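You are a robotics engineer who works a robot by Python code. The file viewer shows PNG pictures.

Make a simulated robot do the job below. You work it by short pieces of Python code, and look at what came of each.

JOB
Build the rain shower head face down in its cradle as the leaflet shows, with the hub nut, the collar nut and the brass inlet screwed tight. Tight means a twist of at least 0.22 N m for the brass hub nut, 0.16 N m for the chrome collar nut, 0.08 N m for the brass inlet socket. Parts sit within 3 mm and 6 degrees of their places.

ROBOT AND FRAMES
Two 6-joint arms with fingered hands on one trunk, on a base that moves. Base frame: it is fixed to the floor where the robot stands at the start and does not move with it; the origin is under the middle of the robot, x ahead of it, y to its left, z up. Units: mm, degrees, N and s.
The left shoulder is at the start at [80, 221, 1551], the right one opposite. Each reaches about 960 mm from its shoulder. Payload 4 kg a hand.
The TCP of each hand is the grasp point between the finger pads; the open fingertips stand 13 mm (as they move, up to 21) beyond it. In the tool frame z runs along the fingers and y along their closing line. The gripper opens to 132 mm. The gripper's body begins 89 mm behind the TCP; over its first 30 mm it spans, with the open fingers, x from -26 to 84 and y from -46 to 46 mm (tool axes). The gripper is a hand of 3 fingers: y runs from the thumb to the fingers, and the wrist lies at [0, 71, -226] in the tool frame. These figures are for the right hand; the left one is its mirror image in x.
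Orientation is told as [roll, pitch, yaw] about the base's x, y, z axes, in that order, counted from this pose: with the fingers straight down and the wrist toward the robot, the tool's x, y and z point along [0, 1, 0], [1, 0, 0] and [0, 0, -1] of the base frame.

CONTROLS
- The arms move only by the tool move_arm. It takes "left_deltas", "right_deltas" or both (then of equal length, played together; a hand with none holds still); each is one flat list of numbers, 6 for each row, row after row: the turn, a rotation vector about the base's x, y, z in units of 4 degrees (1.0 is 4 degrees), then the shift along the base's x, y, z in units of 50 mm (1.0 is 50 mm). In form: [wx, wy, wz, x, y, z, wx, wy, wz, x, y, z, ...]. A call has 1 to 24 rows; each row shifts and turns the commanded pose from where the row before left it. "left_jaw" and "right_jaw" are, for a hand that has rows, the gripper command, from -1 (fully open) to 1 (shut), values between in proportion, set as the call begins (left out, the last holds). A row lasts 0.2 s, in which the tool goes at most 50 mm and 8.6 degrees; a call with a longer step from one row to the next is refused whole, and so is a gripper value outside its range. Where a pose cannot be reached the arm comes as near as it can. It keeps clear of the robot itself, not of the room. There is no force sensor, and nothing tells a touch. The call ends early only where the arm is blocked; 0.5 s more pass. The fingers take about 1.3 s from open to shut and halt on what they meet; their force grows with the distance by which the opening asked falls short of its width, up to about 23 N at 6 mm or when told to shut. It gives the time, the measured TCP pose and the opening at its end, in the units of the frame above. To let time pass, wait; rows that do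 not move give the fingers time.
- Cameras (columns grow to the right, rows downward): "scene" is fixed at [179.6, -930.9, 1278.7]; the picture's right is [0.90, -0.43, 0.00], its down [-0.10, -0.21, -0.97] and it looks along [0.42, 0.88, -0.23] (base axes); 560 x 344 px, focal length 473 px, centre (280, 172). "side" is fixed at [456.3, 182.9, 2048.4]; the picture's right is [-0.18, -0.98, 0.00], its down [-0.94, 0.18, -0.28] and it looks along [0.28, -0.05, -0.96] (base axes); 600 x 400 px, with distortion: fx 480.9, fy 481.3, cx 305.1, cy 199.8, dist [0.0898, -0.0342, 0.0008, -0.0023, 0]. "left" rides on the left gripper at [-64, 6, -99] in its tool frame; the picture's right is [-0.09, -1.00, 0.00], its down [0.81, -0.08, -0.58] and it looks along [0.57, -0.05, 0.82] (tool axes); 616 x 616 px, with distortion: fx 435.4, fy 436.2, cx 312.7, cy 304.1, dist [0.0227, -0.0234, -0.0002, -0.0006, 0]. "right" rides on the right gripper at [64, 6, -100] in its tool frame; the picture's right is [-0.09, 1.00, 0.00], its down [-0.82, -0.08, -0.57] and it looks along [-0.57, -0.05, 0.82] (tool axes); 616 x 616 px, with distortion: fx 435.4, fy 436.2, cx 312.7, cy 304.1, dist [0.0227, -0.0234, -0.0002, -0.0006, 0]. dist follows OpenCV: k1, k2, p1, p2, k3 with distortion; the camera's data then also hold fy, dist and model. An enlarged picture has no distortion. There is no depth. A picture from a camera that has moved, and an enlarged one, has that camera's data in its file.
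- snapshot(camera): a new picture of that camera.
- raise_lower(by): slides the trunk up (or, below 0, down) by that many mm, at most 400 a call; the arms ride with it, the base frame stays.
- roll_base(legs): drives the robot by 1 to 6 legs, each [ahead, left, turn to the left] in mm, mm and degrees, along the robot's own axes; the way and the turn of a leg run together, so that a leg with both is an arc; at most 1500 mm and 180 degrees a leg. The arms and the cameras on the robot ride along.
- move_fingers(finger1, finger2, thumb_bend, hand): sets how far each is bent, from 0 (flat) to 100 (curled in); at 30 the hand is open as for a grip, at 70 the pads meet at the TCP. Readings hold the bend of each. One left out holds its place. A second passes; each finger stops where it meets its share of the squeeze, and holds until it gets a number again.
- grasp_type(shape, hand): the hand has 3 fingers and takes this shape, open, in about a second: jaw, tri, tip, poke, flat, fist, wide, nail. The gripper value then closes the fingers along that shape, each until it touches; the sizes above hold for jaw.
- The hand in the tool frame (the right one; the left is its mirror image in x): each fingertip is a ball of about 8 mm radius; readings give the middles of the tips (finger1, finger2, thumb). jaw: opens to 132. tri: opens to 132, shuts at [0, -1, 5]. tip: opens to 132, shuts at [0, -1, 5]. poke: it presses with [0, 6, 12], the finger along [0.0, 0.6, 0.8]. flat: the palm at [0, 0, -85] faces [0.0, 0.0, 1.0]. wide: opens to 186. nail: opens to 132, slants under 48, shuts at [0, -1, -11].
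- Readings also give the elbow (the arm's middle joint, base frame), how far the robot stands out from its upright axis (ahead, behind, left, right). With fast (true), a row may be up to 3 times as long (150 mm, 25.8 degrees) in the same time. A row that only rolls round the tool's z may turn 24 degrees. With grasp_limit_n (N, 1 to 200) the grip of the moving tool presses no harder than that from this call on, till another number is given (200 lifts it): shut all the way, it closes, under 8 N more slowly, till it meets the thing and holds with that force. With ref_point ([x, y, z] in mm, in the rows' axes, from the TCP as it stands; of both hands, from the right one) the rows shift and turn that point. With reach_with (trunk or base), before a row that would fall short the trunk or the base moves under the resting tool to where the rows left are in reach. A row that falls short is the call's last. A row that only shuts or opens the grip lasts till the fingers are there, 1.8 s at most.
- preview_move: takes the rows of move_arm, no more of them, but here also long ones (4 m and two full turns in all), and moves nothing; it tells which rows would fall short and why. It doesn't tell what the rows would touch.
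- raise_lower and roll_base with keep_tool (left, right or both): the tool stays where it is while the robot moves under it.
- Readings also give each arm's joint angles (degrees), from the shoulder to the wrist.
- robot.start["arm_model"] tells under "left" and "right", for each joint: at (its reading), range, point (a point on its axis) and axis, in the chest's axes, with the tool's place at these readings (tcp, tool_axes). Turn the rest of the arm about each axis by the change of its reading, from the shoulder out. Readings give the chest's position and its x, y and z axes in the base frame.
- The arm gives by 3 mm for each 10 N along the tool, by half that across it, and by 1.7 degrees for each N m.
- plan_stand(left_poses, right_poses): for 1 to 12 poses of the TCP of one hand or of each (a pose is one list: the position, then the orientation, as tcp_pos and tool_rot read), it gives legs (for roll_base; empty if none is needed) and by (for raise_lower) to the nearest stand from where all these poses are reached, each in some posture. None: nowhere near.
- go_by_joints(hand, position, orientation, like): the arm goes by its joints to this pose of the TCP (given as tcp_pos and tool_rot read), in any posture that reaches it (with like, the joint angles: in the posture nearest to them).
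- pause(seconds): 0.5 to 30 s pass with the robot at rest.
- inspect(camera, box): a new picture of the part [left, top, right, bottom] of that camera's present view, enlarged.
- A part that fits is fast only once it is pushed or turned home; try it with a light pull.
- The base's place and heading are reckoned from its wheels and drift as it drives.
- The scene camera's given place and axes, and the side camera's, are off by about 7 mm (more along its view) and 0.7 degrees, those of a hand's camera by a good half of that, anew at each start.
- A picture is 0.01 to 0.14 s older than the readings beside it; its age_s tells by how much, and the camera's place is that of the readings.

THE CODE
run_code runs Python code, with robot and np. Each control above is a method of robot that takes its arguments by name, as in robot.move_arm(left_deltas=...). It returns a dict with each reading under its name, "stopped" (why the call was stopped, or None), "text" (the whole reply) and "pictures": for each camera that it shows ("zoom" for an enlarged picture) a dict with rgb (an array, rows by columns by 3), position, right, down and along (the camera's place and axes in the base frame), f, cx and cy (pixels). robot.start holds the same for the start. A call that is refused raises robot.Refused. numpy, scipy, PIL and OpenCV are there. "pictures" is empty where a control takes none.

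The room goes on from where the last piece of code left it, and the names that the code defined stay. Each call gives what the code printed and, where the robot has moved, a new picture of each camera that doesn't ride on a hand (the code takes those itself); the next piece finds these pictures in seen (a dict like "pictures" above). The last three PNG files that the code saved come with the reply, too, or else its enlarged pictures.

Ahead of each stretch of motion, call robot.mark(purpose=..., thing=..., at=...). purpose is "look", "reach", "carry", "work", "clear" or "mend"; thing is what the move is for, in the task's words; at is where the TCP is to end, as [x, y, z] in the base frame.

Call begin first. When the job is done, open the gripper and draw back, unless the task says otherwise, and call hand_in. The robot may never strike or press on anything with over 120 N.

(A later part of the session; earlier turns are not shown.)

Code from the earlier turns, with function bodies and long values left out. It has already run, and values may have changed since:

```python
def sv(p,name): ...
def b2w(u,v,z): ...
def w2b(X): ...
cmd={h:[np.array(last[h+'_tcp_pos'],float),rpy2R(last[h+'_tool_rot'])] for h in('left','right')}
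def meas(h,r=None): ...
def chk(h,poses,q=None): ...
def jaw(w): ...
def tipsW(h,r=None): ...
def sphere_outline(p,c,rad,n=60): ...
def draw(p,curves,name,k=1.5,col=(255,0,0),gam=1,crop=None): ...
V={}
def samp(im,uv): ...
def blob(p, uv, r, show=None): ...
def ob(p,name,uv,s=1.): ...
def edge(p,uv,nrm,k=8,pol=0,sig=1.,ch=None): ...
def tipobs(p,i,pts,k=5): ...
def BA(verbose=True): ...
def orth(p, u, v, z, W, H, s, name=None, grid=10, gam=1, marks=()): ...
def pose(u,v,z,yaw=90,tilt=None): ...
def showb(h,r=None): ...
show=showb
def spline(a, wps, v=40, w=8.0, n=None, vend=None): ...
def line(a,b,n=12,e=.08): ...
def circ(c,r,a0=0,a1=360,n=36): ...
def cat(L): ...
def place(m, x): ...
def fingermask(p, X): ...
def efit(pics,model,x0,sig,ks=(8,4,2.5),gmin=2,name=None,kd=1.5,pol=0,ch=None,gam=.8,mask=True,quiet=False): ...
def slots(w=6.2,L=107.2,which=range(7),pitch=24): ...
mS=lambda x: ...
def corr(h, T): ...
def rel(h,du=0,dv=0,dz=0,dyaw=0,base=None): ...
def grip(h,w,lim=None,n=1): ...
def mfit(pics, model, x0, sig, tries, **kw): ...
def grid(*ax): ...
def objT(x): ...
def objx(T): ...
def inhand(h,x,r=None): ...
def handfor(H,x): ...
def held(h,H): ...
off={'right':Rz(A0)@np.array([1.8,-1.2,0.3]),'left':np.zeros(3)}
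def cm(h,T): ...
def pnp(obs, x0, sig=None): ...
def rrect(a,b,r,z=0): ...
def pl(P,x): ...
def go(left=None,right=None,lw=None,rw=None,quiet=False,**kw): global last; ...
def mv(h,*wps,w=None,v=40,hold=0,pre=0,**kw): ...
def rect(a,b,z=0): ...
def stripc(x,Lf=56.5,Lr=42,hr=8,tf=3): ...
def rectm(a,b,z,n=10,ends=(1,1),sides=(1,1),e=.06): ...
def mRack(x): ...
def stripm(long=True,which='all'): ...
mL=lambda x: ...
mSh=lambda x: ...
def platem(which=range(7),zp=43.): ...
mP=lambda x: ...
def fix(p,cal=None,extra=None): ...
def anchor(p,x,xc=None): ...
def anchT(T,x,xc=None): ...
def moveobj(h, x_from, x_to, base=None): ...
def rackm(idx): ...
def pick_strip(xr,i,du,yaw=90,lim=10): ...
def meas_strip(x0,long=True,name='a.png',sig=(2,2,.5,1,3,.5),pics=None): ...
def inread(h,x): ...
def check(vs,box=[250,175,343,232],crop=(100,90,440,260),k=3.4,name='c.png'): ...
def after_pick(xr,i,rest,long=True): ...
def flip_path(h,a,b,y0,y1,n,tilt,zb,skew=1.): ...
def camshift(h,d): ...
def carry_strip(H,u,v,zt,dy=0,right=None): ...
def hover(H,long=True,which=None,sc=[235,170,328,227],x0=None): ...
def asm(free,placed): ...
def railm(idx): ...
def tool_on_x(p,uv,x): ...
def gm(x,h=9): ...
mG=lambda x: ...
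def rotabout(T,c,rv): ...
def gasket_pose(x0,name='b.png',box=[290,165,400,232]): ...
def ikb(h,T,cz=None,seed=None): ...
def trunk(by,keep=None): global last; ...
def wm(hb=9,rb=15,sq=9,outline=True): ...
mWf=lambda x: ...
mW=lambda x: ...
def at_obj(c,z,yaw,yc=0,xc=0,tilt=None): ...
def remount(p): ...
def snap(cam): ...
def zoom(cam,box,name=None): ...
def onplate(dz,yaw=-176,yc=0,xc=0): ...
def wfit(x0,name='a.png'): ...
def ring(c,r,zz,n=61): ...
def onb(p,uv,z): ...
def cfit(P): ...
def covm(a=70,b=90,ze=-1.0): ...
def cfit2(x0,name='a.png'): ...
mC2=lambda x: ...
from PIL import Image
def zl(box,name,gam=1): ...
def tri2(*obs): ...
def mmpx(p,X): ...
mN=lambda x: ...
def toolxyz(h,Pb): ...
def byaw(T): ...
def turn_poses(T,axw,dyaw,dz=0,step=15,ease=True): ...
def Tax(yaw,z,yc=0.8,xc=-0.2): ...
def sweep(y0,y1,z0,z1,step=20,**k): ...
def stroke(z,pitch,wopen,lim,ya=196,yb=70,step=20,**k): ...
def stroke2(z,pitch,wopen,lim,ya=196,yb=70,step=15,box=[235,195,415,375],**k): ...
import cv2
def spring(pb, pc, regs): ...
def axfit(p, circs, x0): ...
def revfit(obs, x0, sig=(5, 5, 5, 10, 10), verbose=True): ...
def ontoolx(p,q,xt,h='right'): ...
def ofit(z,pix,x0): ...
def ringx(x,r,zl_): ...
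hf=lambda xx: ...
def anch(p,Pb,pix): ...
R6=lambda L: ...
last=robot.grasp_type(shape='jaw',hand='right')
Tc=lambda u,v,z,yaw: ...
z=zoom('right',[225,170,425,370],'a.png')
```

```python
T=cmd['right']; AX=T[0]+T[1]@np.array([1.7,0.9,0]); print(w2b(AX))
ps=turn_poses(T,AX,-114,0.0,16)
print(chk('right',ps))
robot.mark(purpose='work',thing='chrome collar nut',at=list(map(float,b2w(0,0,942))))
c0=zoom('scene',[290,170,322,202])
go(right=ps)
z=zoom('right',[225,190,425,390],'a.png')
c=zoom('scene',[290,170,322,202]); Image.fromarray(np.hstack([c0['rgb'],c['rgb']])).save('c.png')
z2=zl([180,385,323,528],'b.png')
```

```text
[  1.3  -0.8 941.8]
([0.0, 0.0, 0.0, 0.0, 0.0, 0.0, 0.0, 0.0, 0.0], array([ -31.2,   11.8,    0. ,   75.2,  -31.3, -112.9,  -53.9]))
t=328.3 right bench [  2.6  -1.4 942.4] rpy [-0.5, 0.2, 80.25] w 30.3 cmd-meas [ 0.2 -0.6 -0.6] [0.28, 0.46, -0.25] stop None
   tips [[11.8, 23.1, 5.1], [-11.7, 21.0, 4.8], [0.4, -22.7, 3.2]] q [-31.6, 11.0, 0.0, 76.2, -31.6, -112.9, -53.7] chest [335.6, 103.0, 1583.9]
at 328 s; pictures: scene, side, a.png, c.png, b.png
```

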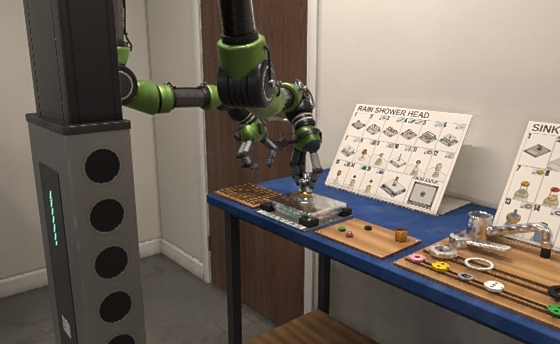

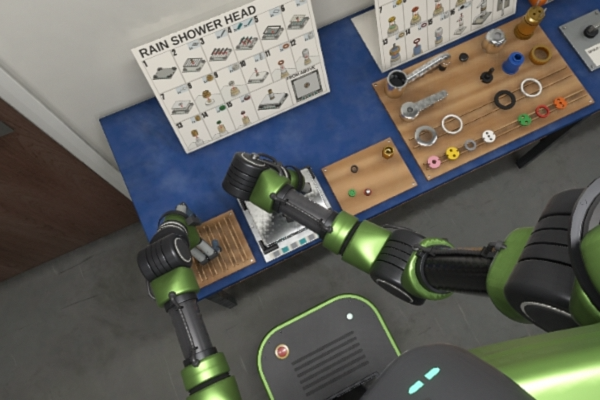

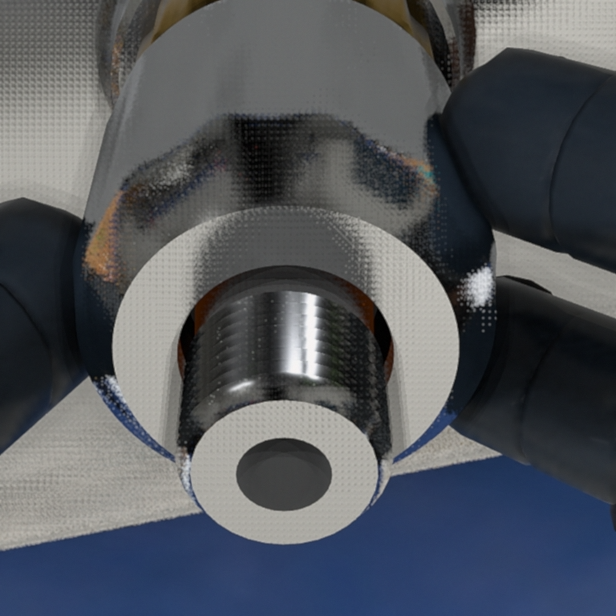

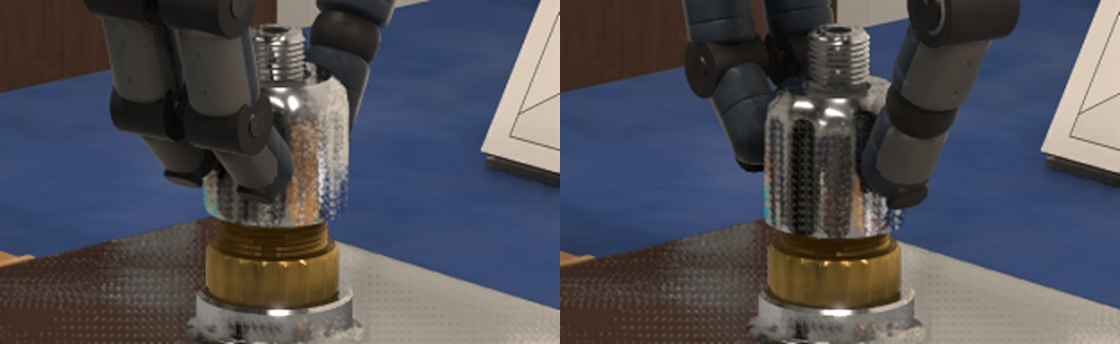

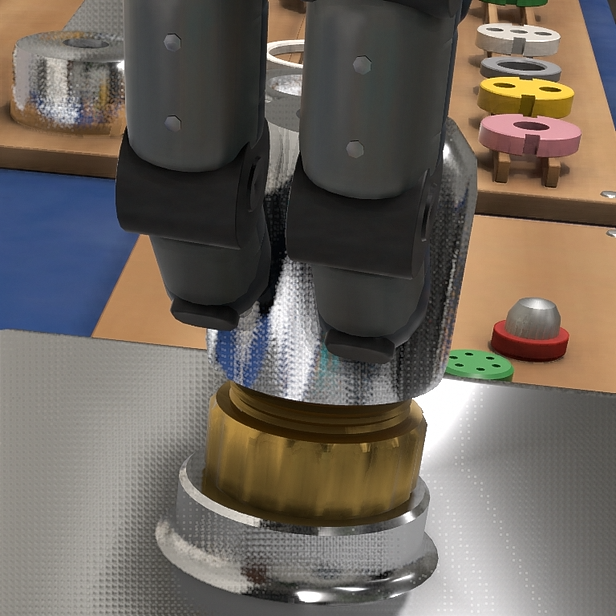

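```python
AXB=np.array([1.0,-1.1])
SB=[290,170,322,202]
ims=[];ims2=[]
zn=932.5
zn=stroke(zn,4.5,47,14,yb=76,step=20); zn+=1.0
ims2.append(zoom('scene',SB)['rgb'][:,130:430])
for i in range(2):
    zn=stroke(zn,1.5,47,14,yb=76,step=22); ims2.append(zoom('scene',SB)['rgb'][:,130:430])
Image.fromarray(np.hstack([c['rgb'][:,130:430]]+ims2)).save('c.png')
z=zoom('right',[225,220,425,420],'a.png')
z2=zl([180,385,323,528],'b.png'); print(zn)
```

```text
Traceback (most recent call last):
  File "code183", line 6, in <module>
    zn=stroke(zn,4.5,47,14,yb=76,step=20); zn+=1.0
  File "code138", line 9, in stroke
    go(right=[T]+sweep(y0,ya,z0,z,22,**k),rw=wopen,quiet=True)
    ~~^^^^^^^^^^^^^^^^^^^^^^^^^^^^^^^^^^^^^^^^^^^^^^^^^^^^^^^^
  File "code38", line 16, in go
    r=robot.move_arm(**a);last=r;log.append(r)
Refused: row 2 steps farther than a row can; nothing moved
at 328 s; pictures: scene, side
```

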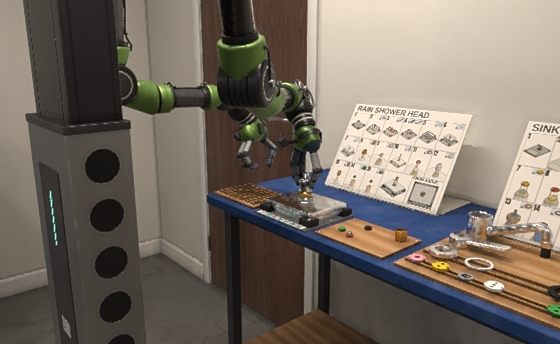

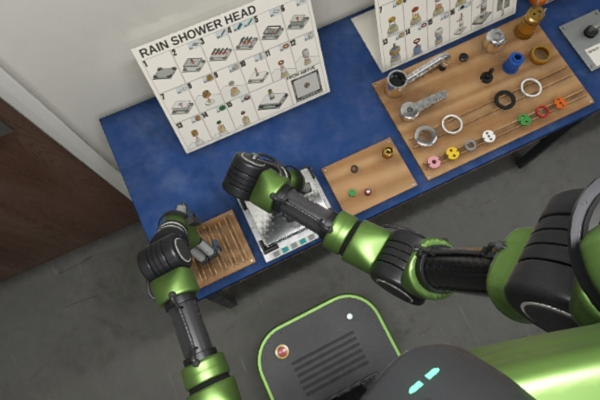

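```python
def windback(z,wopen,ya=196,**k):
    T=cmd['right']; y0=byaw(T)%360; z0=T[0][2]
    d=np.linalg.norm(Tax(y0,z,**k)[0]-T[0]); pre=[]
    if d>3:
        Ta=Tax(y0+5,(z0+z)/2,**k); Ta[0]=(Tax(y0+5,z,**k)[0]+T[0])/2; pre=[Ta,Tax(y0+13,z,**k)]; y0+=13
    elif d>0.6:
        pre=[Tax(y0+8,z,**k)]; y0+=8
    if pre:
        n=int(np.ceil((ya-y0)/22+0.5)); w=np.ones(n); w[-1]=0.5; s=np.cumsum(w)/w.sum(); ps=[Tax(y0+(ya-y0)*t,z,**k) for t in s]
    else: ps=sweep(y0,ya,z0,z,22,**k)
    go(right=[T]+pre+ps,rw=wopen,quiet=True)
def stroke(z,pitch,wopen,lim,ya=196,yb=70,step=20,**k):
    windback(z,wopen,ya,**k)
    T=cmd['right']; z1=z-pitch*(ya-yb)/360
    go(right=[T]+sweep(ya,yb,z,z1,step,**k),rw=0,grasp_limit_n=lim)
    return z1
ims2=[]
zn=932.5
zn=stroke(zn,4.5,47,14,yb=76,step=20); zn+=1.0
ims2.append(zoom('scene',SB)['rgb'][:,130:430])
for i in range(2):
    zn=stroke(zn,1.5,47,14,yb=76,step=22); ims2.append(zoom('scene',SB)['rgb'][:,130:430])
Image.fromarray(np.hstack([c['rgb'][:,130:430]]+ims2)).save('c.png')
z=zoom('right',[225,220,425,420],'a.png')
z2=zl([180,385,323,528],'b.png'); print(zn)
```

```text
t=334.8 right bench [ -0.3  -0.1 932.6] rpy [0.1, 0.3, 76.25] w 31.3 cmd-meas [ 0.9 -1.8 -1.6] [0.27, -0.17, -0.25] stop None
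   tips [[12.1, 22.5, 4.7], [-12.4, 23.1, 4.9], [0.2, -22.0, 2.8]] q [-31.3, 11.9, 0.0, 73.3, -29.5, -113.4, -49.4] chest [335.0, 101.9, 1582.3]
t=340.9 right bench [ -1.4   0.1 931.5] rpy [-0.1, 0.2, 76.35] w 30.0 cmd-meas [ 2.  -1.9  0. ] [0.22, 0.05, -0.35] stop None
   tips [[11.7, 21.6, 5.0], [-12.2, 23.1, 5.6], [0.3, -22.1, 2.5]] q [-31.2, 11.8, 0.0, 73.3, -29.5, -113.2, -49.5] chest [335.7, 101.5, 1581.9]
t=346.8 right bench [ -0.9  -0.1 930.8] rpy [-0.0, 0.2, 76.45] w 30.0 cmd-meas [ 1.5 -1.7  0.2] [0.19, -0.05, -0.45] stop None
   tips [[12.3, 21.4, 4.4], [-12.0, 22.7, 4.8], [-1.0, -22.2, 2.9]] q [-31.3, 11.9, 0.0, 73.3, -29.5, -113.2, -49.4] chest [333.9, 102.0, 1582.5]
931.0
at 347 s; pictures: scene, side, c.png, a.png, b.png
```

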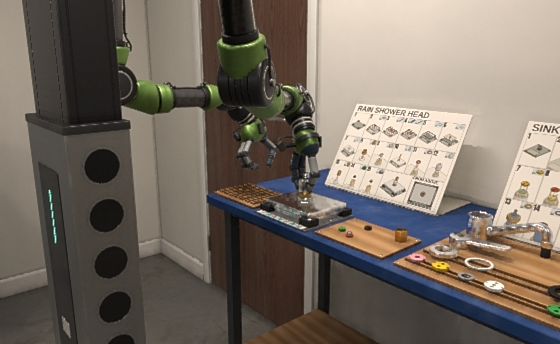

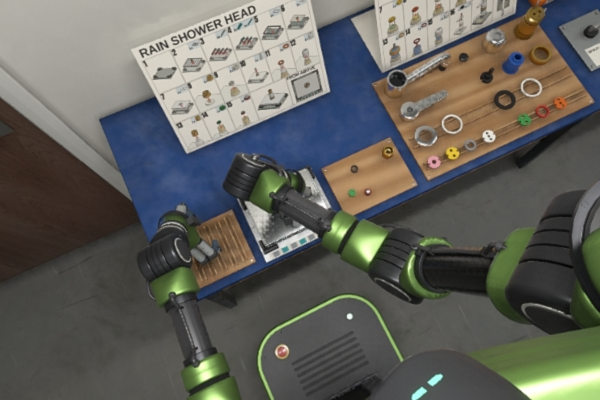

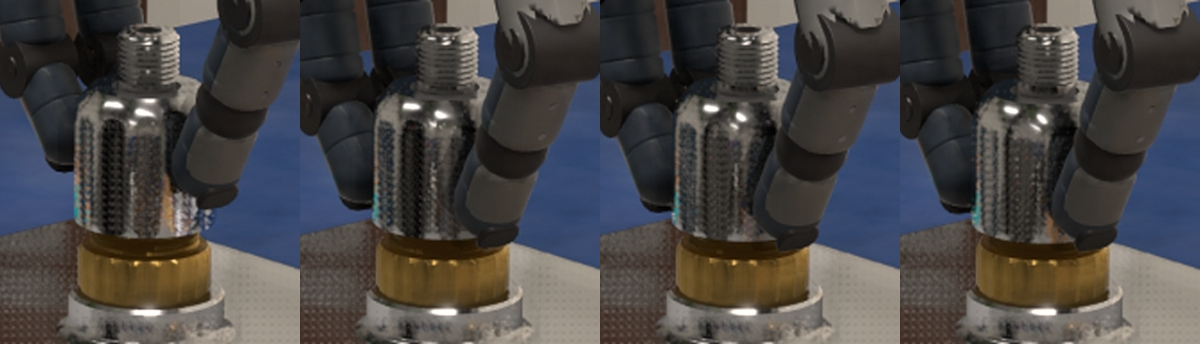

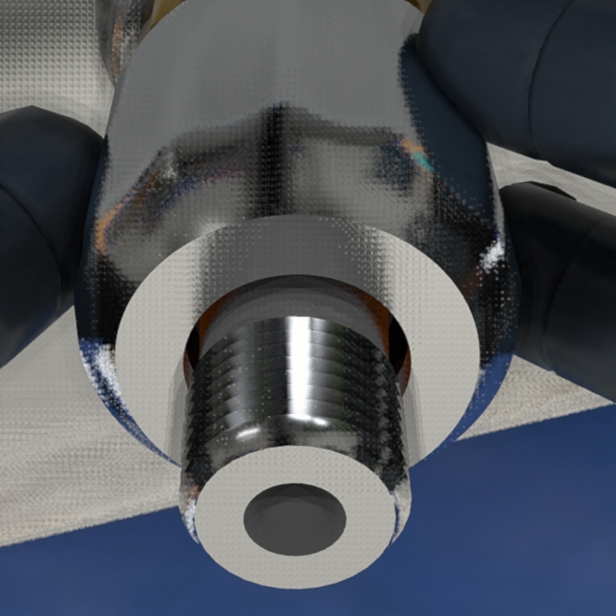

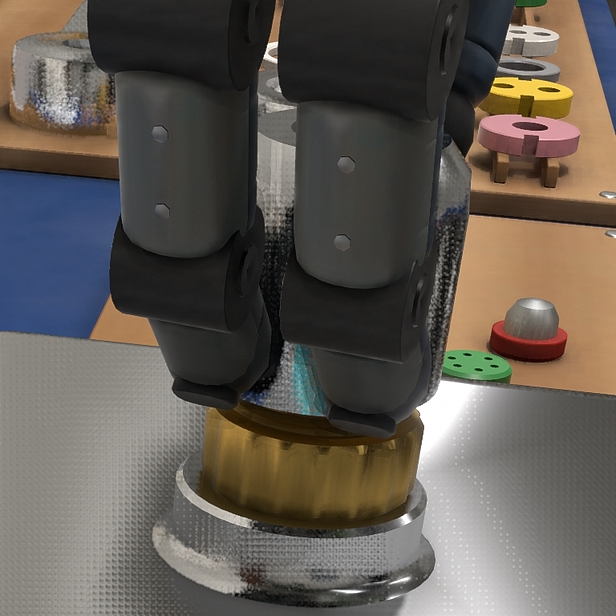

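```python
def edge_y(im,x0=235,x1=275,y0=232,y1=275):
    a=im[y0:y1,x0:x1].astype(float); s=((a[...,0]-a[...,2])/(a.sum(2)+20)).mean(1)
    th=(s[:3].mean()+s[-8:].mean())/2; i=np.argmax(s>th); return y0+i-1+(th-s[i-1])/(s[i]-s[i-1])
c=zoom('scene',SB); e0=edge_y(c['rgb']); print(e0)
ims2=[]
for i in range(7):
    zn=stroke(zn,1.5,47,10,yb=75,step=22)
    c=zoom('scene',SB); e=edge_y(c['rgb']); dev=np.linalg.norm((cmd['right'][0]-meas('right')[0]-off['right'])[:2])
    ims2.append(c['rgb'][:,170:400]); print(i,'edge',round(e,2),'sank',round((e-e0)*0.245,2),'dev',round(dev,1))
    d=(e-e0)*0.245; e0=e
    if d<0.3 or dev>3.5: break
Image.fromarray(np.hstack(ims2)).save('c.png')
z=zoom('right',[225,220,425,420],'a.png'); print(zn)
```

```text
241.96671027448457
t=353.3 right bench [ -0.3   1.3 931.2] rpy [-0.1, 0.2, 75.25] w 29.7 cmd-meas [ 0.9 -3.1 -0.7] [0.22, 0.05, -0.25] stop None
   tips [[12.0, 21.4, 5.3], [-12.0, 23.1, 5.1], [0.8, -23.2, 4.0]] q [-31.2, 12.0, 0.0, 73.1, -29.0, -113.6, -48.2] chest [335.6, 102.8, 1582.6]
0 edge 243.99 sank 0.5 dev 1.9
t=359.6 right bench [ -1.   -0.2 930.8] rpy [-0.4, 0.4, 75.25] w 31.3 cmd-meas [ 1.6 -1.7 -0.8] [0.49, 0.28, -0.25] stop None
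   tips [[12.2, 21.1, 5.0], [-11.6, 22.9, 5.0], [-0.2, -23.3, 2.7]] q [-31.4, 12.0, 0.0, 73.0, -29.2, -113.5, -48.0] chest [334.6, 101.9, 1583.3]
1 edge 246.16 sank 0.53 dev 1.6
t=365.7 right bench [ -0.9   0.3 930.5] rpy [-0.1, 0.2, 75.35] w 28.8 cmd-meas [ 1.5 -2.2 -1. ] [0.22, 0.05, -0.35] stop None
   tips [[12.2, 22.0, 4.7], [-12.7, 22.3, 5.4], [-0.4, -21.6, 4.7]] q [-31.3, 12.0, 0.0, 73.0, -29.1, -113.4, -48.3] chest [334.4, 101.9, 1582.7]
2 edge 247.84 sank 0.41 dev 1.6
t=371.8 right bench [ -1.5  -0.4 929.2] rpy [-0.1, 0.2, 75.35] w 29.6 cmd-meas [ 2.1 -1.4 -0.2] [0.22, 0.05, -0.35] stop None
   tips [[12.4, 22.3, 4.6], [-12.7, 22.8, 5.0], [0.0, -21.9, 3.9]] q [-31.2, 12.0, 0.0, 72.8, -29.0, -113.3, -48.3] chest [334.4, 103.0, 1583.6]
3 edge 249.59 sank 0.43 dev 2.1
t=378.1 right bench [ -1.9  -0.4 928.7] rpy [-0.2, 0.3, 75.35] w 28.8 cmd-meas [ 2.5 -1.4 -0.2] [0.34, 0.12, -0.35] stop None
   tips [[11.3, 22.7, 4.6], [-12.1, 23.0, 3.9], [-0.7, -22.3, 4.2]] q [-31.3, 12.0, 0.0, 72.7, -29.1, -113.2, -48.2] chest [334.0, 101.8, 1583.2]
4 edge 251.75 sank 0.53 dev 2.5
t=384.0 right bench [ -2.1   0.3 928.2] rpy [-0.3, 0.1, 75.55] w 29.7 cmd-meas [ 2.7 -2.1 -0.2] [0.17, 0.26, -0.55] stop None
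   tips [[11.8, 22.0, 4.5], [-10.9, 23.1, 4.8], [-0.6, -22.2, 4.6]] q [-31.2, 11.9, 0.0, 72.8, -29.0, -113.0, -48.2] chest [334.0, 101.6, 1582.8]
5 edge 253.57 sank 0.45 dev 2.8
t=389.9 right bench [ -0.5   0.5 928.4] rpy [-0.2, 0.1, 75.35] w 30.2 cmd-meas [ 1.1 -2.4 -0.9] [0.15, 0.17, -0.35] stop None
   tips [[11.7, 22.5, 5.2], [-11.5, 23.2, 4.0], [-0.3, -23.3, 3.0]] q [-31.2, 12.0, 0.0, 72.6, -29.0, -113.0, -48.2] chest [334.8, 102.9, 1583.0]
6 edge 255.18 sank 0.39 dev 1.4
927.470833333333
at 390 s; pictures: scene, side, c.png, a.png
```

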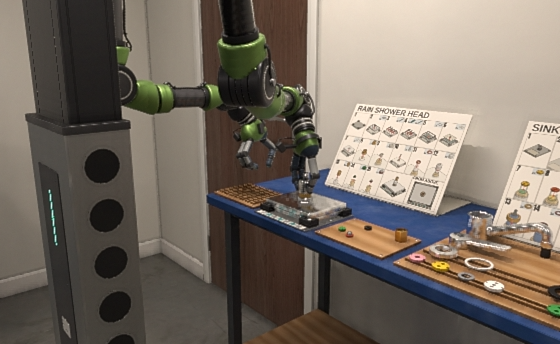

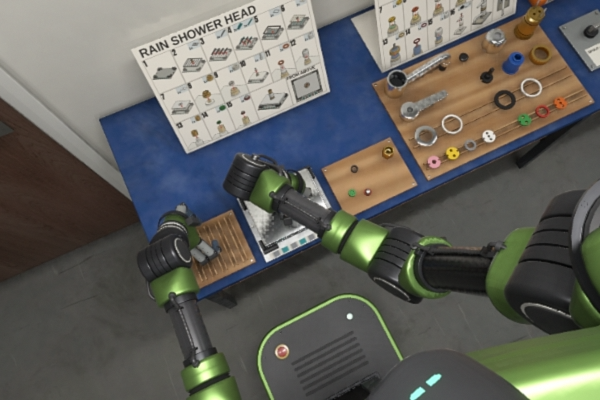

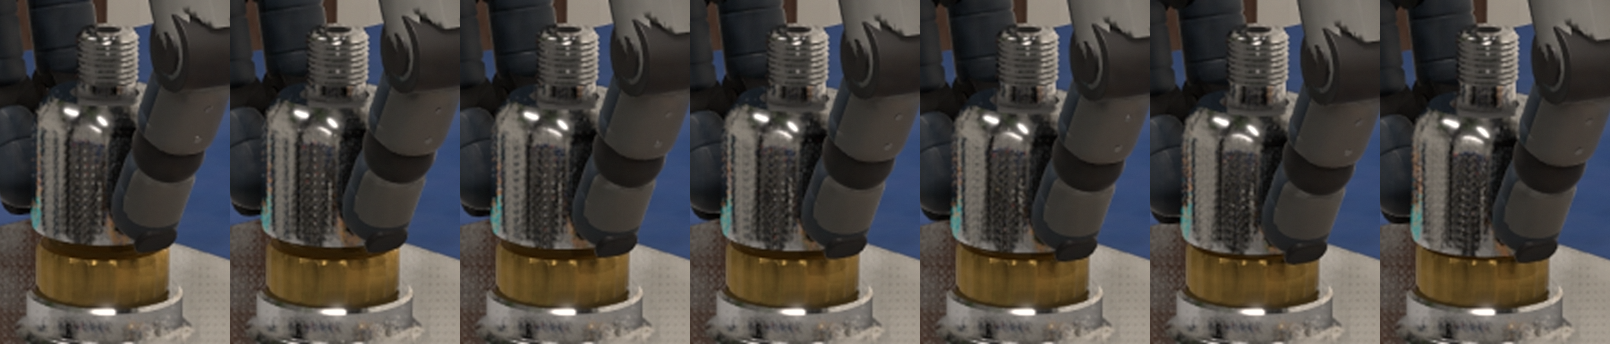

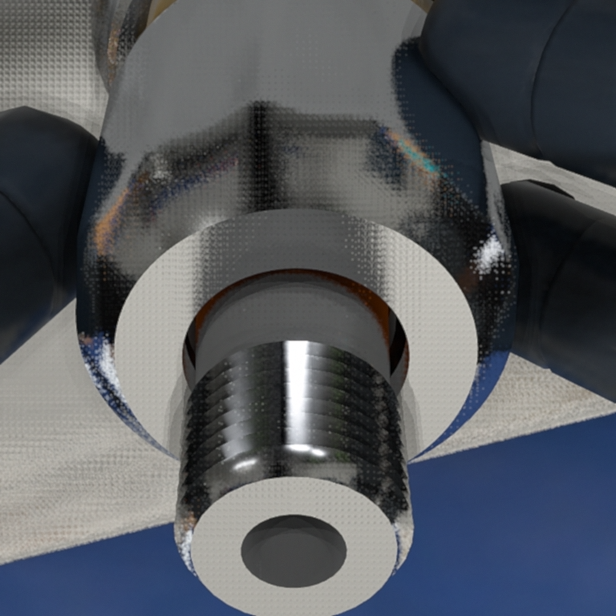

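```python
CBX=[225,220,425,420]
def tpos(a,b,cx,cy,h=60,m=70):
    g=lambda p: cv2.GaussianBlur(cv2.cvtColor(p['rgb'],cv2.COLOR_RGB2GRAY),(0,0),1.5).astype(np.float32)
    def e(I): return np.sqrt(np.hypot(cv2.Sobel(I,cv2.CV_32F,1,0),cv2.Sobel(I,cv2.CV_32F,0,1)))
    A,B=e(g(a)),e(g(b)); t=A[cy-h:cy+h,cx-h:cx+h]; y0=max(0,cy-h-m);x0=max(0,cx-h-m)
    r=cv2.matchTemplate(B[y0:cy+h+m,x0:cx+h+m],t,cv2.TM_CCOEFF_NORMED); _,mx,_,lc=cv2.minMaxLoc(r)
    return x0+lc[0]+h-cx,y0+lc[1]+h-cy,round(mx,2)
def seg_stroke(z,wopen,lim,ya=196,yb=75,nseg=3,pitch=1.5,box=[225,250,425,450],cxy=(294,458),thr=16):
    windback(z,wopen,ya)
    T=cmd['right']; go(right=[T,T],rw=0,grasp_limit_n=lim,quiet=True)
    a=zoom('right',box); ims=[a['rgb']]; ys=np.linspace(ya,yb,nseg+1); hit=False
    for y0,y1 in zip(ys[:-1],ys[1:]):
        z1=z-pitch*(y0-y1)/360
        go(right=sweep(y0,y1,z,z1,15),quiet=True); z=z1
        b=zoom('right',box); ims.append(b['rgb']); d=tpos(a,b,*cxy)
        dv=w2b(cmd['right'][0])-np.array(w2b(meas('right')[0]))
        print('yaw',round(y1),'shift px',d,'cmd-meas',np.round(dv,1),'tips',np.round(last['right_fingertips'],0).tolist() if 'right_fingertips' in last else '')
        if d[1]>thr: hit=True; break
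    Image.fromarray(np.hstack([cv2.resize(i,(460,460)) for i in ims])).save('a.png')
    return z,hit
zn,hit=seg_stroke(zn,47,14)
c=zoom('scene',SB,'c.png'); print(edge_y(c['rgb']),hit); show('right')
```

```text
yaw 156 shift px (-4, 3, 0.66) cmd-meas [ 1.  -1.2 -0.2] tips [[13.0, 21.0, 5.0], [-12.0, 23.0, 5.0], [1.0, -23.0, 3.0]]
yaw 115 shift px (-2, 10, 0.5) cmd-meas [ 1.3 -1.1 -0.2] tips [[13.0, 21.0, 5.0], [-12.0, 23.0, 5.0], [1.0, -23.0, 3.0]]
yaw 75 shift px (-6, 13, 0.51) cmd-meas [ 2.3 -2.6 -0.3] tips [[13.0, 21.0, 5.0], [-11.0, 23.0, 4.0], [1.0, -23.0, 3.0]]
257.08719867576883 False
t=398.9 right bench [ -1.7   0.8 927.3] rpy [-0.2, 0.2, 75.25] w 29.7 cmd-meas [ 2.3 -2.6 -0.3] [0.24, 0.14, -0.25] stop None
   tips [[12.8, 21.2, 5.1], [-11.2, 22.6, 4.5], [0.6, -23.0, 3.3]] q [-31.3, 12.1, 0.0, 72.3, -28.8, -112.9, -47.8] chest [335.4, 102.7, 1583.1]
at 399 s; pictures: scene, side, a.png, c.png
```

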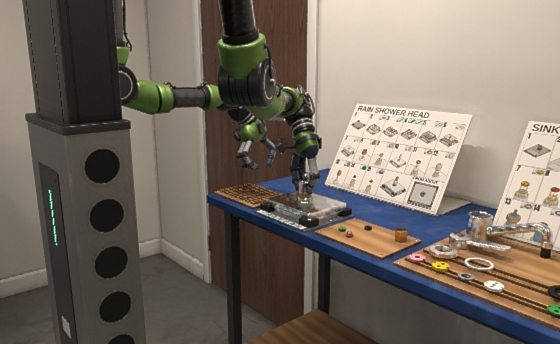

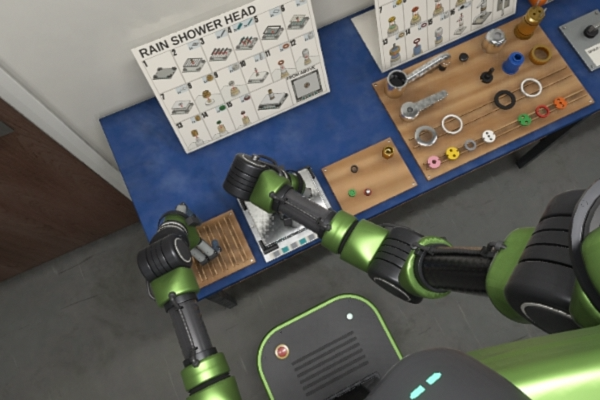

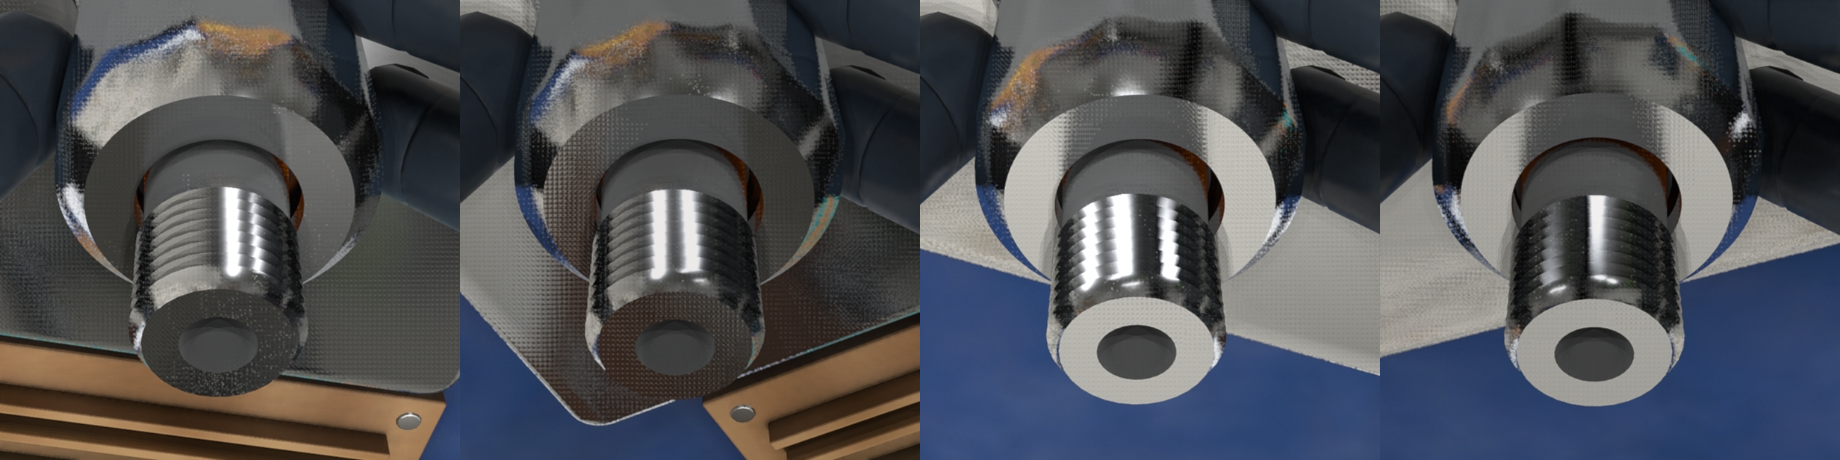

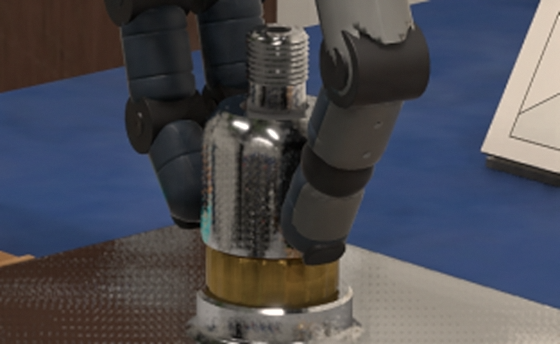

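```python
zn,hit=seg_stroke(zn,47,14,nseg=4,cxy=(294,165),thr=9)
c=zoom('scene',SB,'c.png'); print(edge_y(c['rgb']),hit); show('right')
```

```text
yaw 166 shift px (1, -6, 0.79) cmd-meas [-0.5 -0.8  0.2] tips [[12.0, 22.0, 5.0], [-12.0, 24.0, 5.0], [0.0, -22.0, 4.0]]
yaw 136 shift px (3, -9, 0.72) cmd-meas [-0.3  0.1 -1.2] tips [[12.0, 22.0, 5.0], [-12.0, 24.0, 5.0], [0.0, -22.0, 4.0]]
yaw 105 shift px (11, 40, 0.67) cmd-meas [ 5.9  1.1 -0. ] tips [[12.0, 19.0, 5.0], [-12.0, 26.0, 5.0], [0.0, -21.0, 4.0]]
257.7278947942703 True
t=407.9 right bench [ -4.8  -3.  926.6] rpy [0.3, -0.1, 106.05] w 28.1 cmd-meas [ 5.9  1.1 -0. ] [-0.02, -0.32, -0.8] stop None
   tips [[11.8, 19.3, 5.1], [-12.3, 25.8, 5.2], [0.2, -21.1, 4.2]] q [-33.6, 6.4, 0.0, 79.6, -38.0, -98.6, -73.5] chest [333.4, 101.6, 1583.4]
at 408 s; pictures: scene, side, a.png, c.png
```

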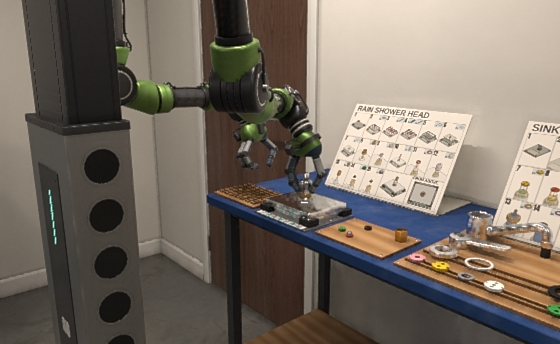

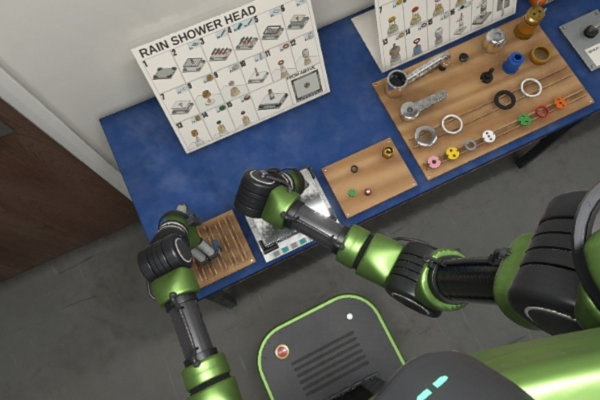

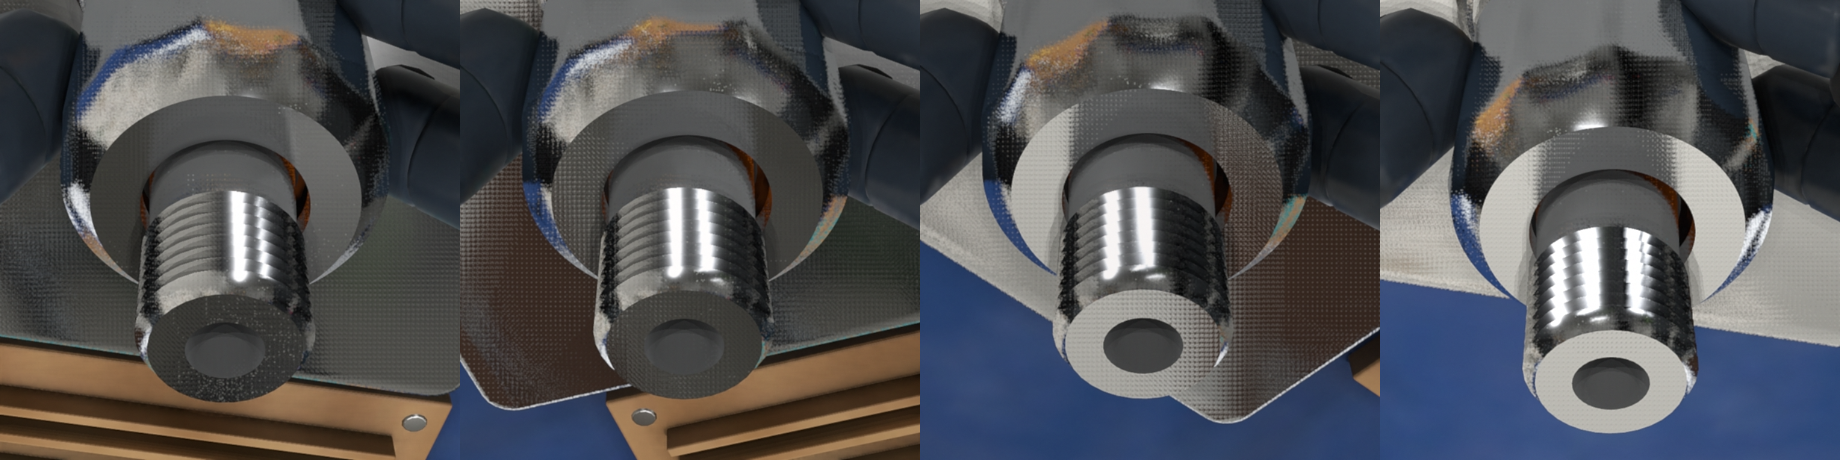

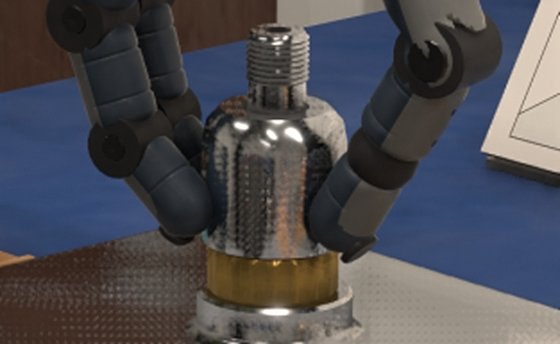

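```python
def final_twist(z,wopen,y0,dy,box,lim=200,**k):
    T=cmd['right']; go(right=[T]+spline(T,[Tax(y0,z,**k)],v=4,w=8),rw=wopen,quiet=True)
    T=cmd['right']; go(right=[T,T],rw=0,grasp_limit_n=lim)
    a=zoom('right',box); pa_=snap('right')
    go(right=sweep(y0,y0-dy,z,z-0.3,5,**k))
    b=zoom('right',box); pb_=snap('right')
    T=cmd['right']; go(right=[T],rw=wopen)
    c_=zoom('right',box); pc_=snap('right')
    Image.fromarray(np.hstack([a['rgb'],b['rgb'],c_['rgb']])).save('a.png')
    Image.fromarray(np.hstack([pa_['rgb'],pb_['rgb'],pc_['rgb']])).save('b.png')
    return pa_,pb_,pc_,a,b,c_
AXB=np.array([0.6,-1.2])
ft=final_twist(927,48,110,16,[205,170,445,410])
c=zoom('scene',SB,'c.png'); print(edge_y(c['rgb']))
```

```text
t=411.6 right bench [  1.1  -1.2 927.9] rpy [0.1, -0.4, 110.25] w 29.3 cmd-meas [-0.4 -0.9 -0.9] [-0.34, -0.23, -0.25] stop None
   tips [[12.0, 22.8, 4.8], [-11.8, 22.5, 4.7], [0.1, -20.5, 3.0]] q [-33.7, 6.1, 0.0, 80.3, -38.6, -96.1, -76.8] chest [336.0, 102.4, 1584.0]
t=413.1 right bench [ -2.1  -2.2 927.6] rpy [0.2, -0.2, 94.95] w 29.4 cmd-meas [ 2.6  0.2 -0.9] [-0.18, -0.21, -0.95] stop None
   tips [[12.0, 21.4, 4.3], [-11.8, 22.5, 4.7], [0.1, -20.5, 3.0]] q [-32.9, 8.7, 0.0, 76.9, -35.5, -104.4, -64.7] chest [335.5, 101.9, 1584.0]
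t=414.3 right bench [ -0.4  -0.2 928.9] rpy [0.2, -0.1, 94.05] w 48.1 cmd-meas [ 0.9 -1.8 -2.2] [-0.09, -0.21, -0.05] stop None
   tips [[12.3, 32.5, 4.9], [-12.3, 32.5, 4.8], [0.0, -34.0, 3.6]] q [-32.8, 9.0, 0.0, 76.7, -35.3, -104.9, -64.0] chest [335.8, 102.5, 1584.0]
258.7800825441188
at 414 s; pictures: scene, side, a.png, b.png, c.png
```

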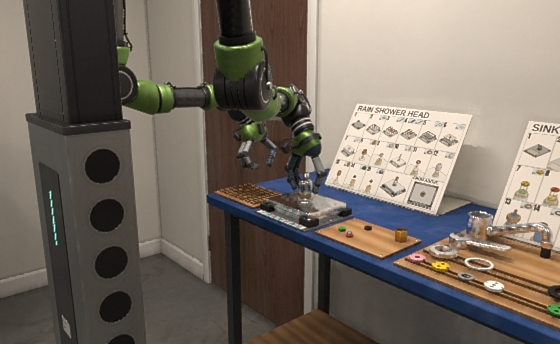

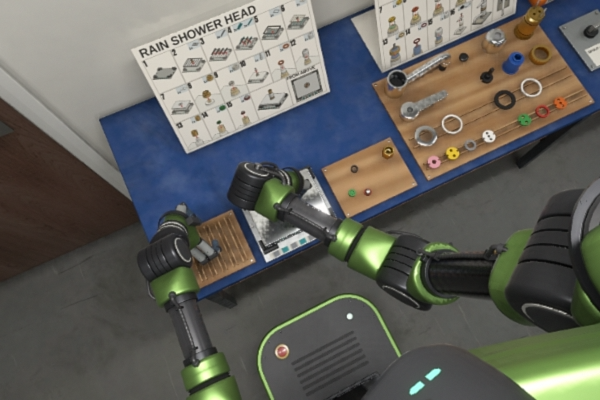

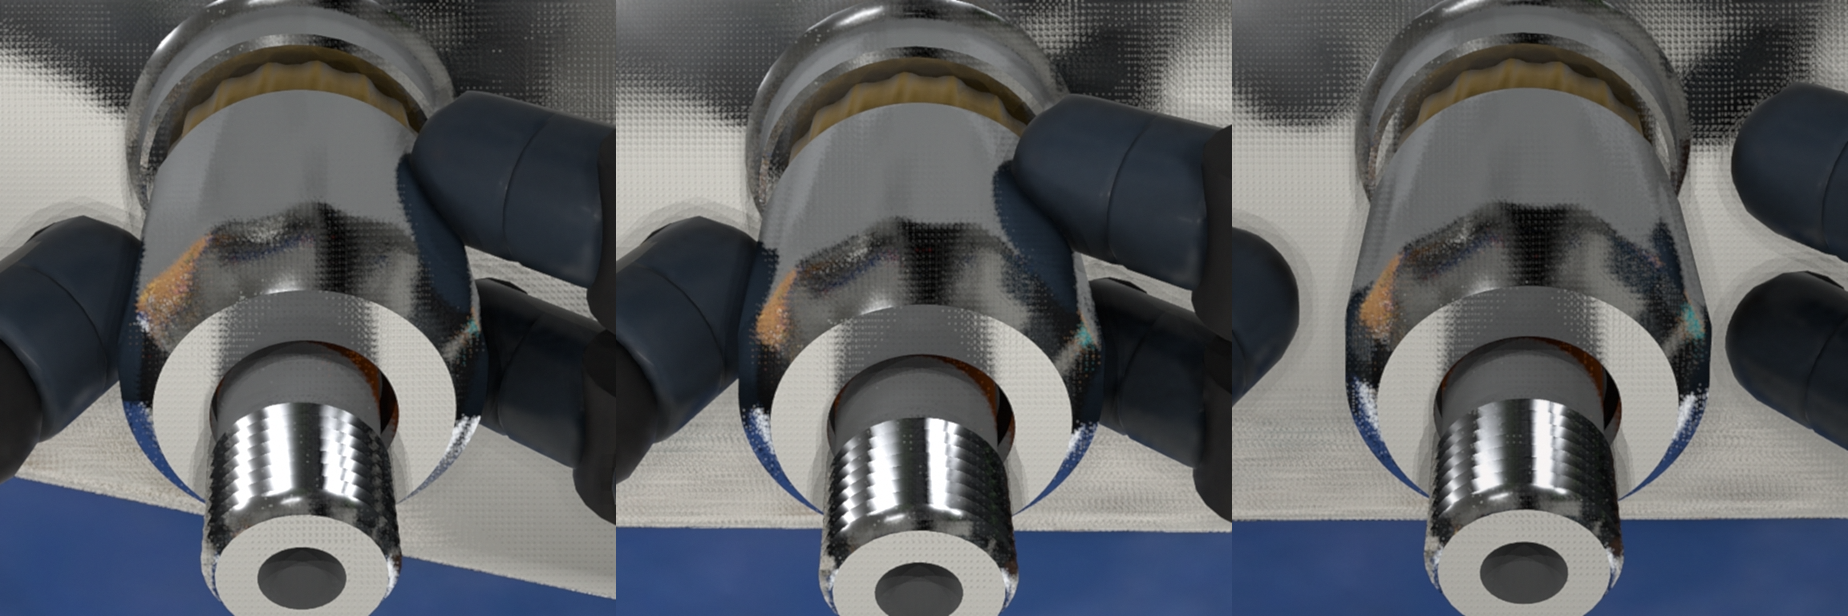

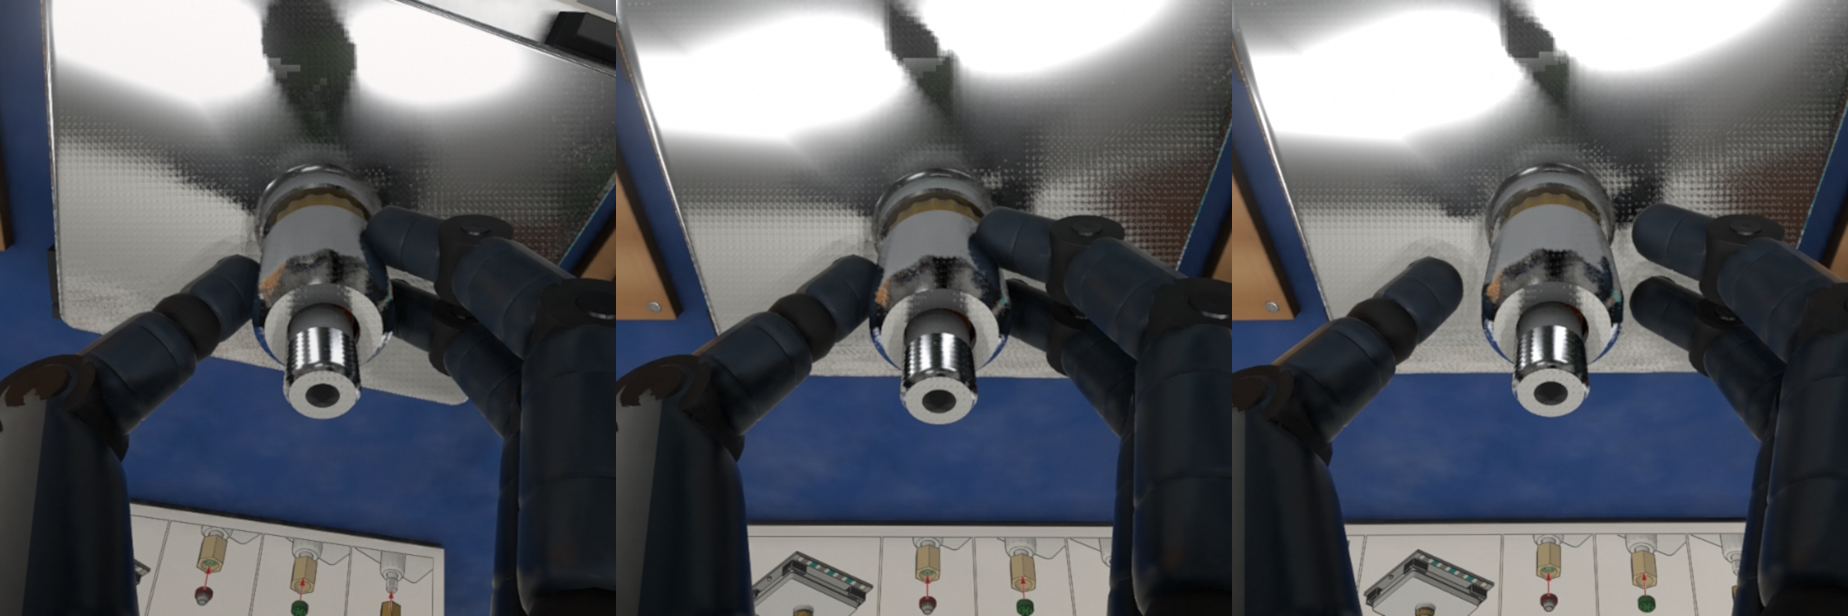

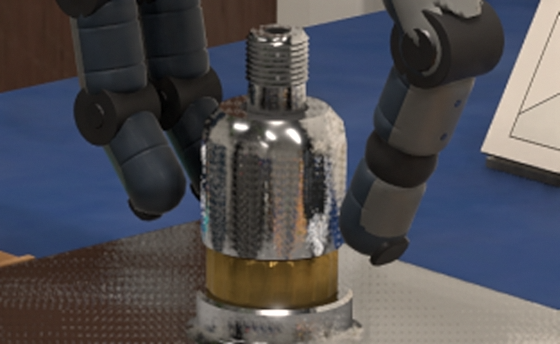

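```python
spring(ft[1],ft[2],[(316,565,22,880),(190,580,22,880),(413,570,22,880),(39,305,14,858),(320,392,28,969)])
for zz in (970,976):
    print(zz,[(y,round(float(ikb('right',pose(0,0,zz,y),1583)[0][5]),1),round(float(ikb('right',pose(0,0,zz,y),1583)[0][6]),1)) for y in (84,88,92,96,196,199)])
robot.mark(purpose='reach',thing='brass inlet',at=list(map(float,b2w(23.5,-301.3,874))))
mv('right',cm('right',pose(0,0,965,96)),cm('right',pose(0,-6,990,100)),cm('right',pose(8,-80,992,108)),cm('right',pose(22,-270,940,119)),cm('right',pose(23.6,-301.4,906,121.5)),w=44,v=42)
p=snap('right'); V['r34']=p; sv(p,'a.png')
z=zoom('right',[235,150,395,310],'b.png'); V['r34z']=z
z2=zl([170,405,313,548],'c.png'); V['l43z']=z2
```

```text
(316, 565) [-4.8  2.8] 0.99
(190, 580) [-5.5  1.8] 1.0
(413, 570) [-5.   3.5] 0.99
(39, 305) [-1.8 -0.2] 0.98
(320, 392) [4.2 8. ] 0.99
[-1.  -1.2 -1.1 -0.   0.1  0.9] [-0.  -0.  -0.  -0.1  0.1 -0.  -0.   0.  -0.  -0.  -0.3 -0.4 -0.3 -0.1  0.1]
970 [(84, -115.0, -59.8), (88, -113.5, -63.2), (92, -111.5, -66.6), (96, -109.5, -69.8), (196, -55.3, -167.1), (199, -54.9, -171.5)]
976 [(84, -115.0, -60.5), (88, -114.3, -63.9), (92, -112.3, -67.2), (96, -110.3, -70.5), (196, -56.3, -167.3), (199, -55.9, -171.6)]
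t=417.6 right bench [  22.7 -301.7  907.6] rpy [-0.1, 0.1, 121.45] w 43.2 cmd-meas [ 0.9 -1.1 -1.8] [0.03, 0.14, 0.05] stop None
   tips [[12.0, 30.0, 4.9], [-12.3, 29.9, 5.7], [0.3, -31.2, 4.3]] q [12.1, -2.0, 0.0, 86.1, -33.2, -58.9, -121.8] chest [335.8, 100.3, 1583.6]
at 418 s; pictures: scene, side, a.png, b.png, c.png
```

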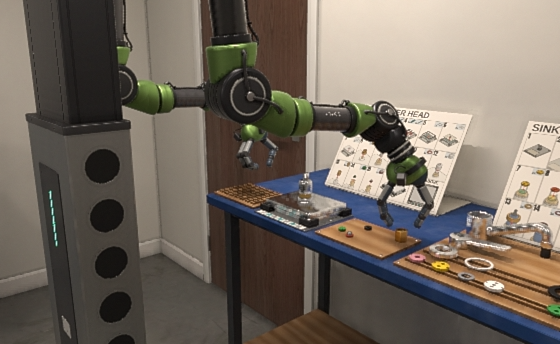

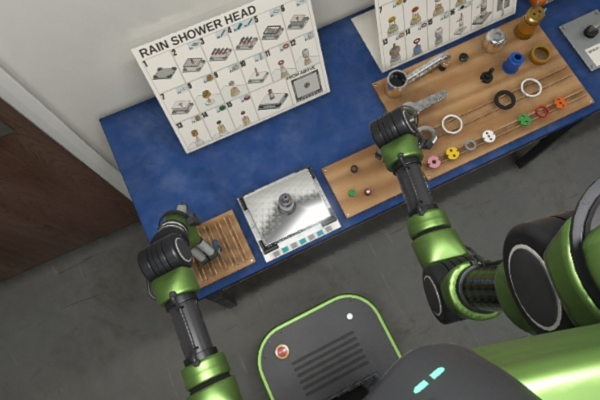

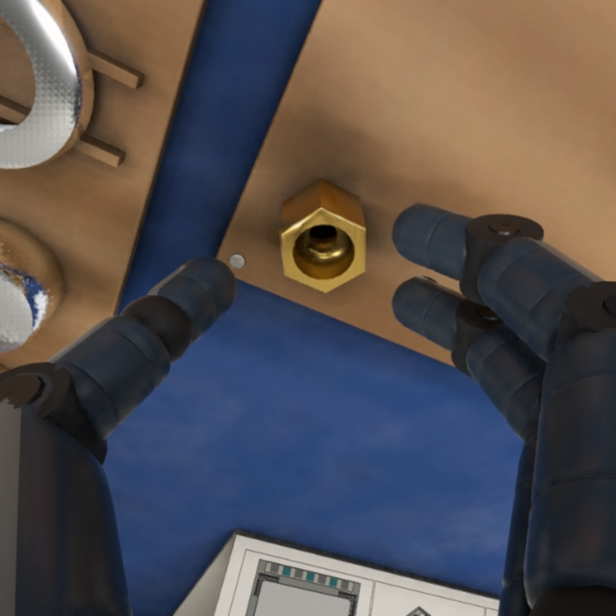

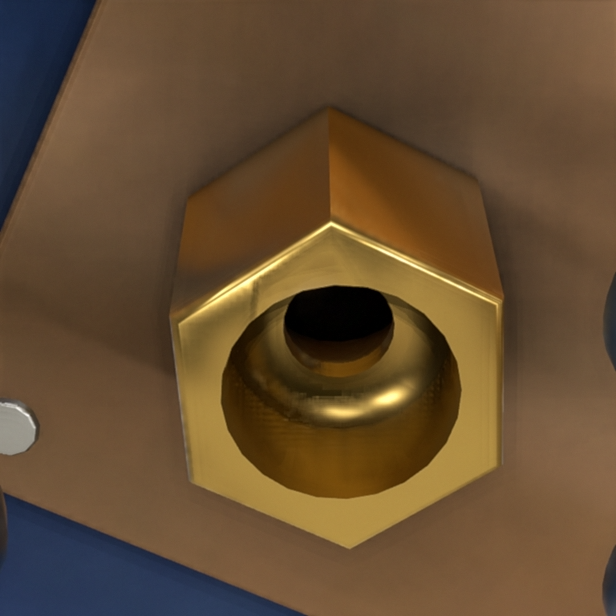

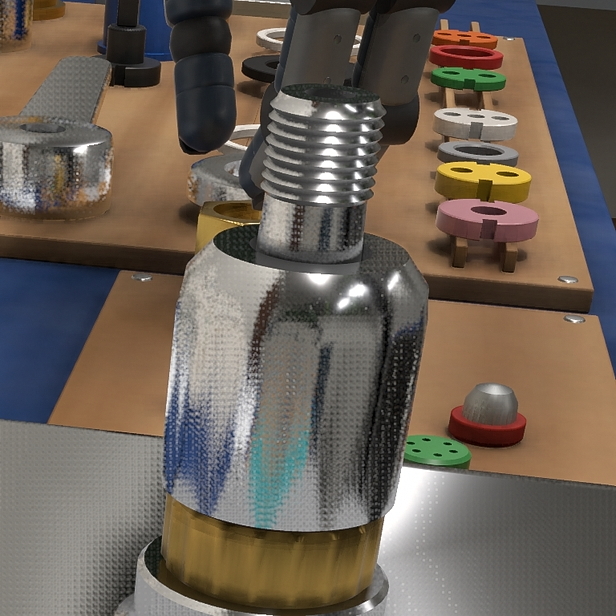

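```python
z=V['r34z']
xi=axfit(z,[([(331,221),(503,301),(503,466),(350,549),(188,482),(173,322)],15.6,886),([(330,104),(478,180),(188,198)],15.6,859),([(222,391),(461,391),(341,285),(341,498)],10,886),([(284,331),(394,331),(339,377)],5,873),([(240,370),(338,427),(440,372)],10,873)],[23,-301])
for zz in (885,886,887): print(zz,cfit([onb(z,q,zz) for q in [(222,391),(461,391),(341,285),(341,498)]]))
P=[onb(z,q,886) for q in [(331,221),(503,301),(503,466),(350,549),(188,482),(173,322)]]; print(cfit(P),np.round([np.degrees(np.arctan2(q[1]-np.mean(P,0)[1],q[0]-np.mean(P,0)[0])) for q in P],0))
```

```text
axis [  23.1 -299.4] (r,z) [[15.6, 884.93], [15.67, 857.98], [10.08, 884.91], [4.99, 872.14], [10.06, 872.52]] maxres 0.16
885 [  23.1 -299.4   10.1    0. ]
886 [  22.6 -299.6   10.     0. ]
887 [  22.1 -299.9    9.9    0. ]
[  22.6 -299.6   15.5    0.2] [-150.  150.   91.   30.  -30.  -89.]
at 418 s; pictures: none, as the robot has not moved
```

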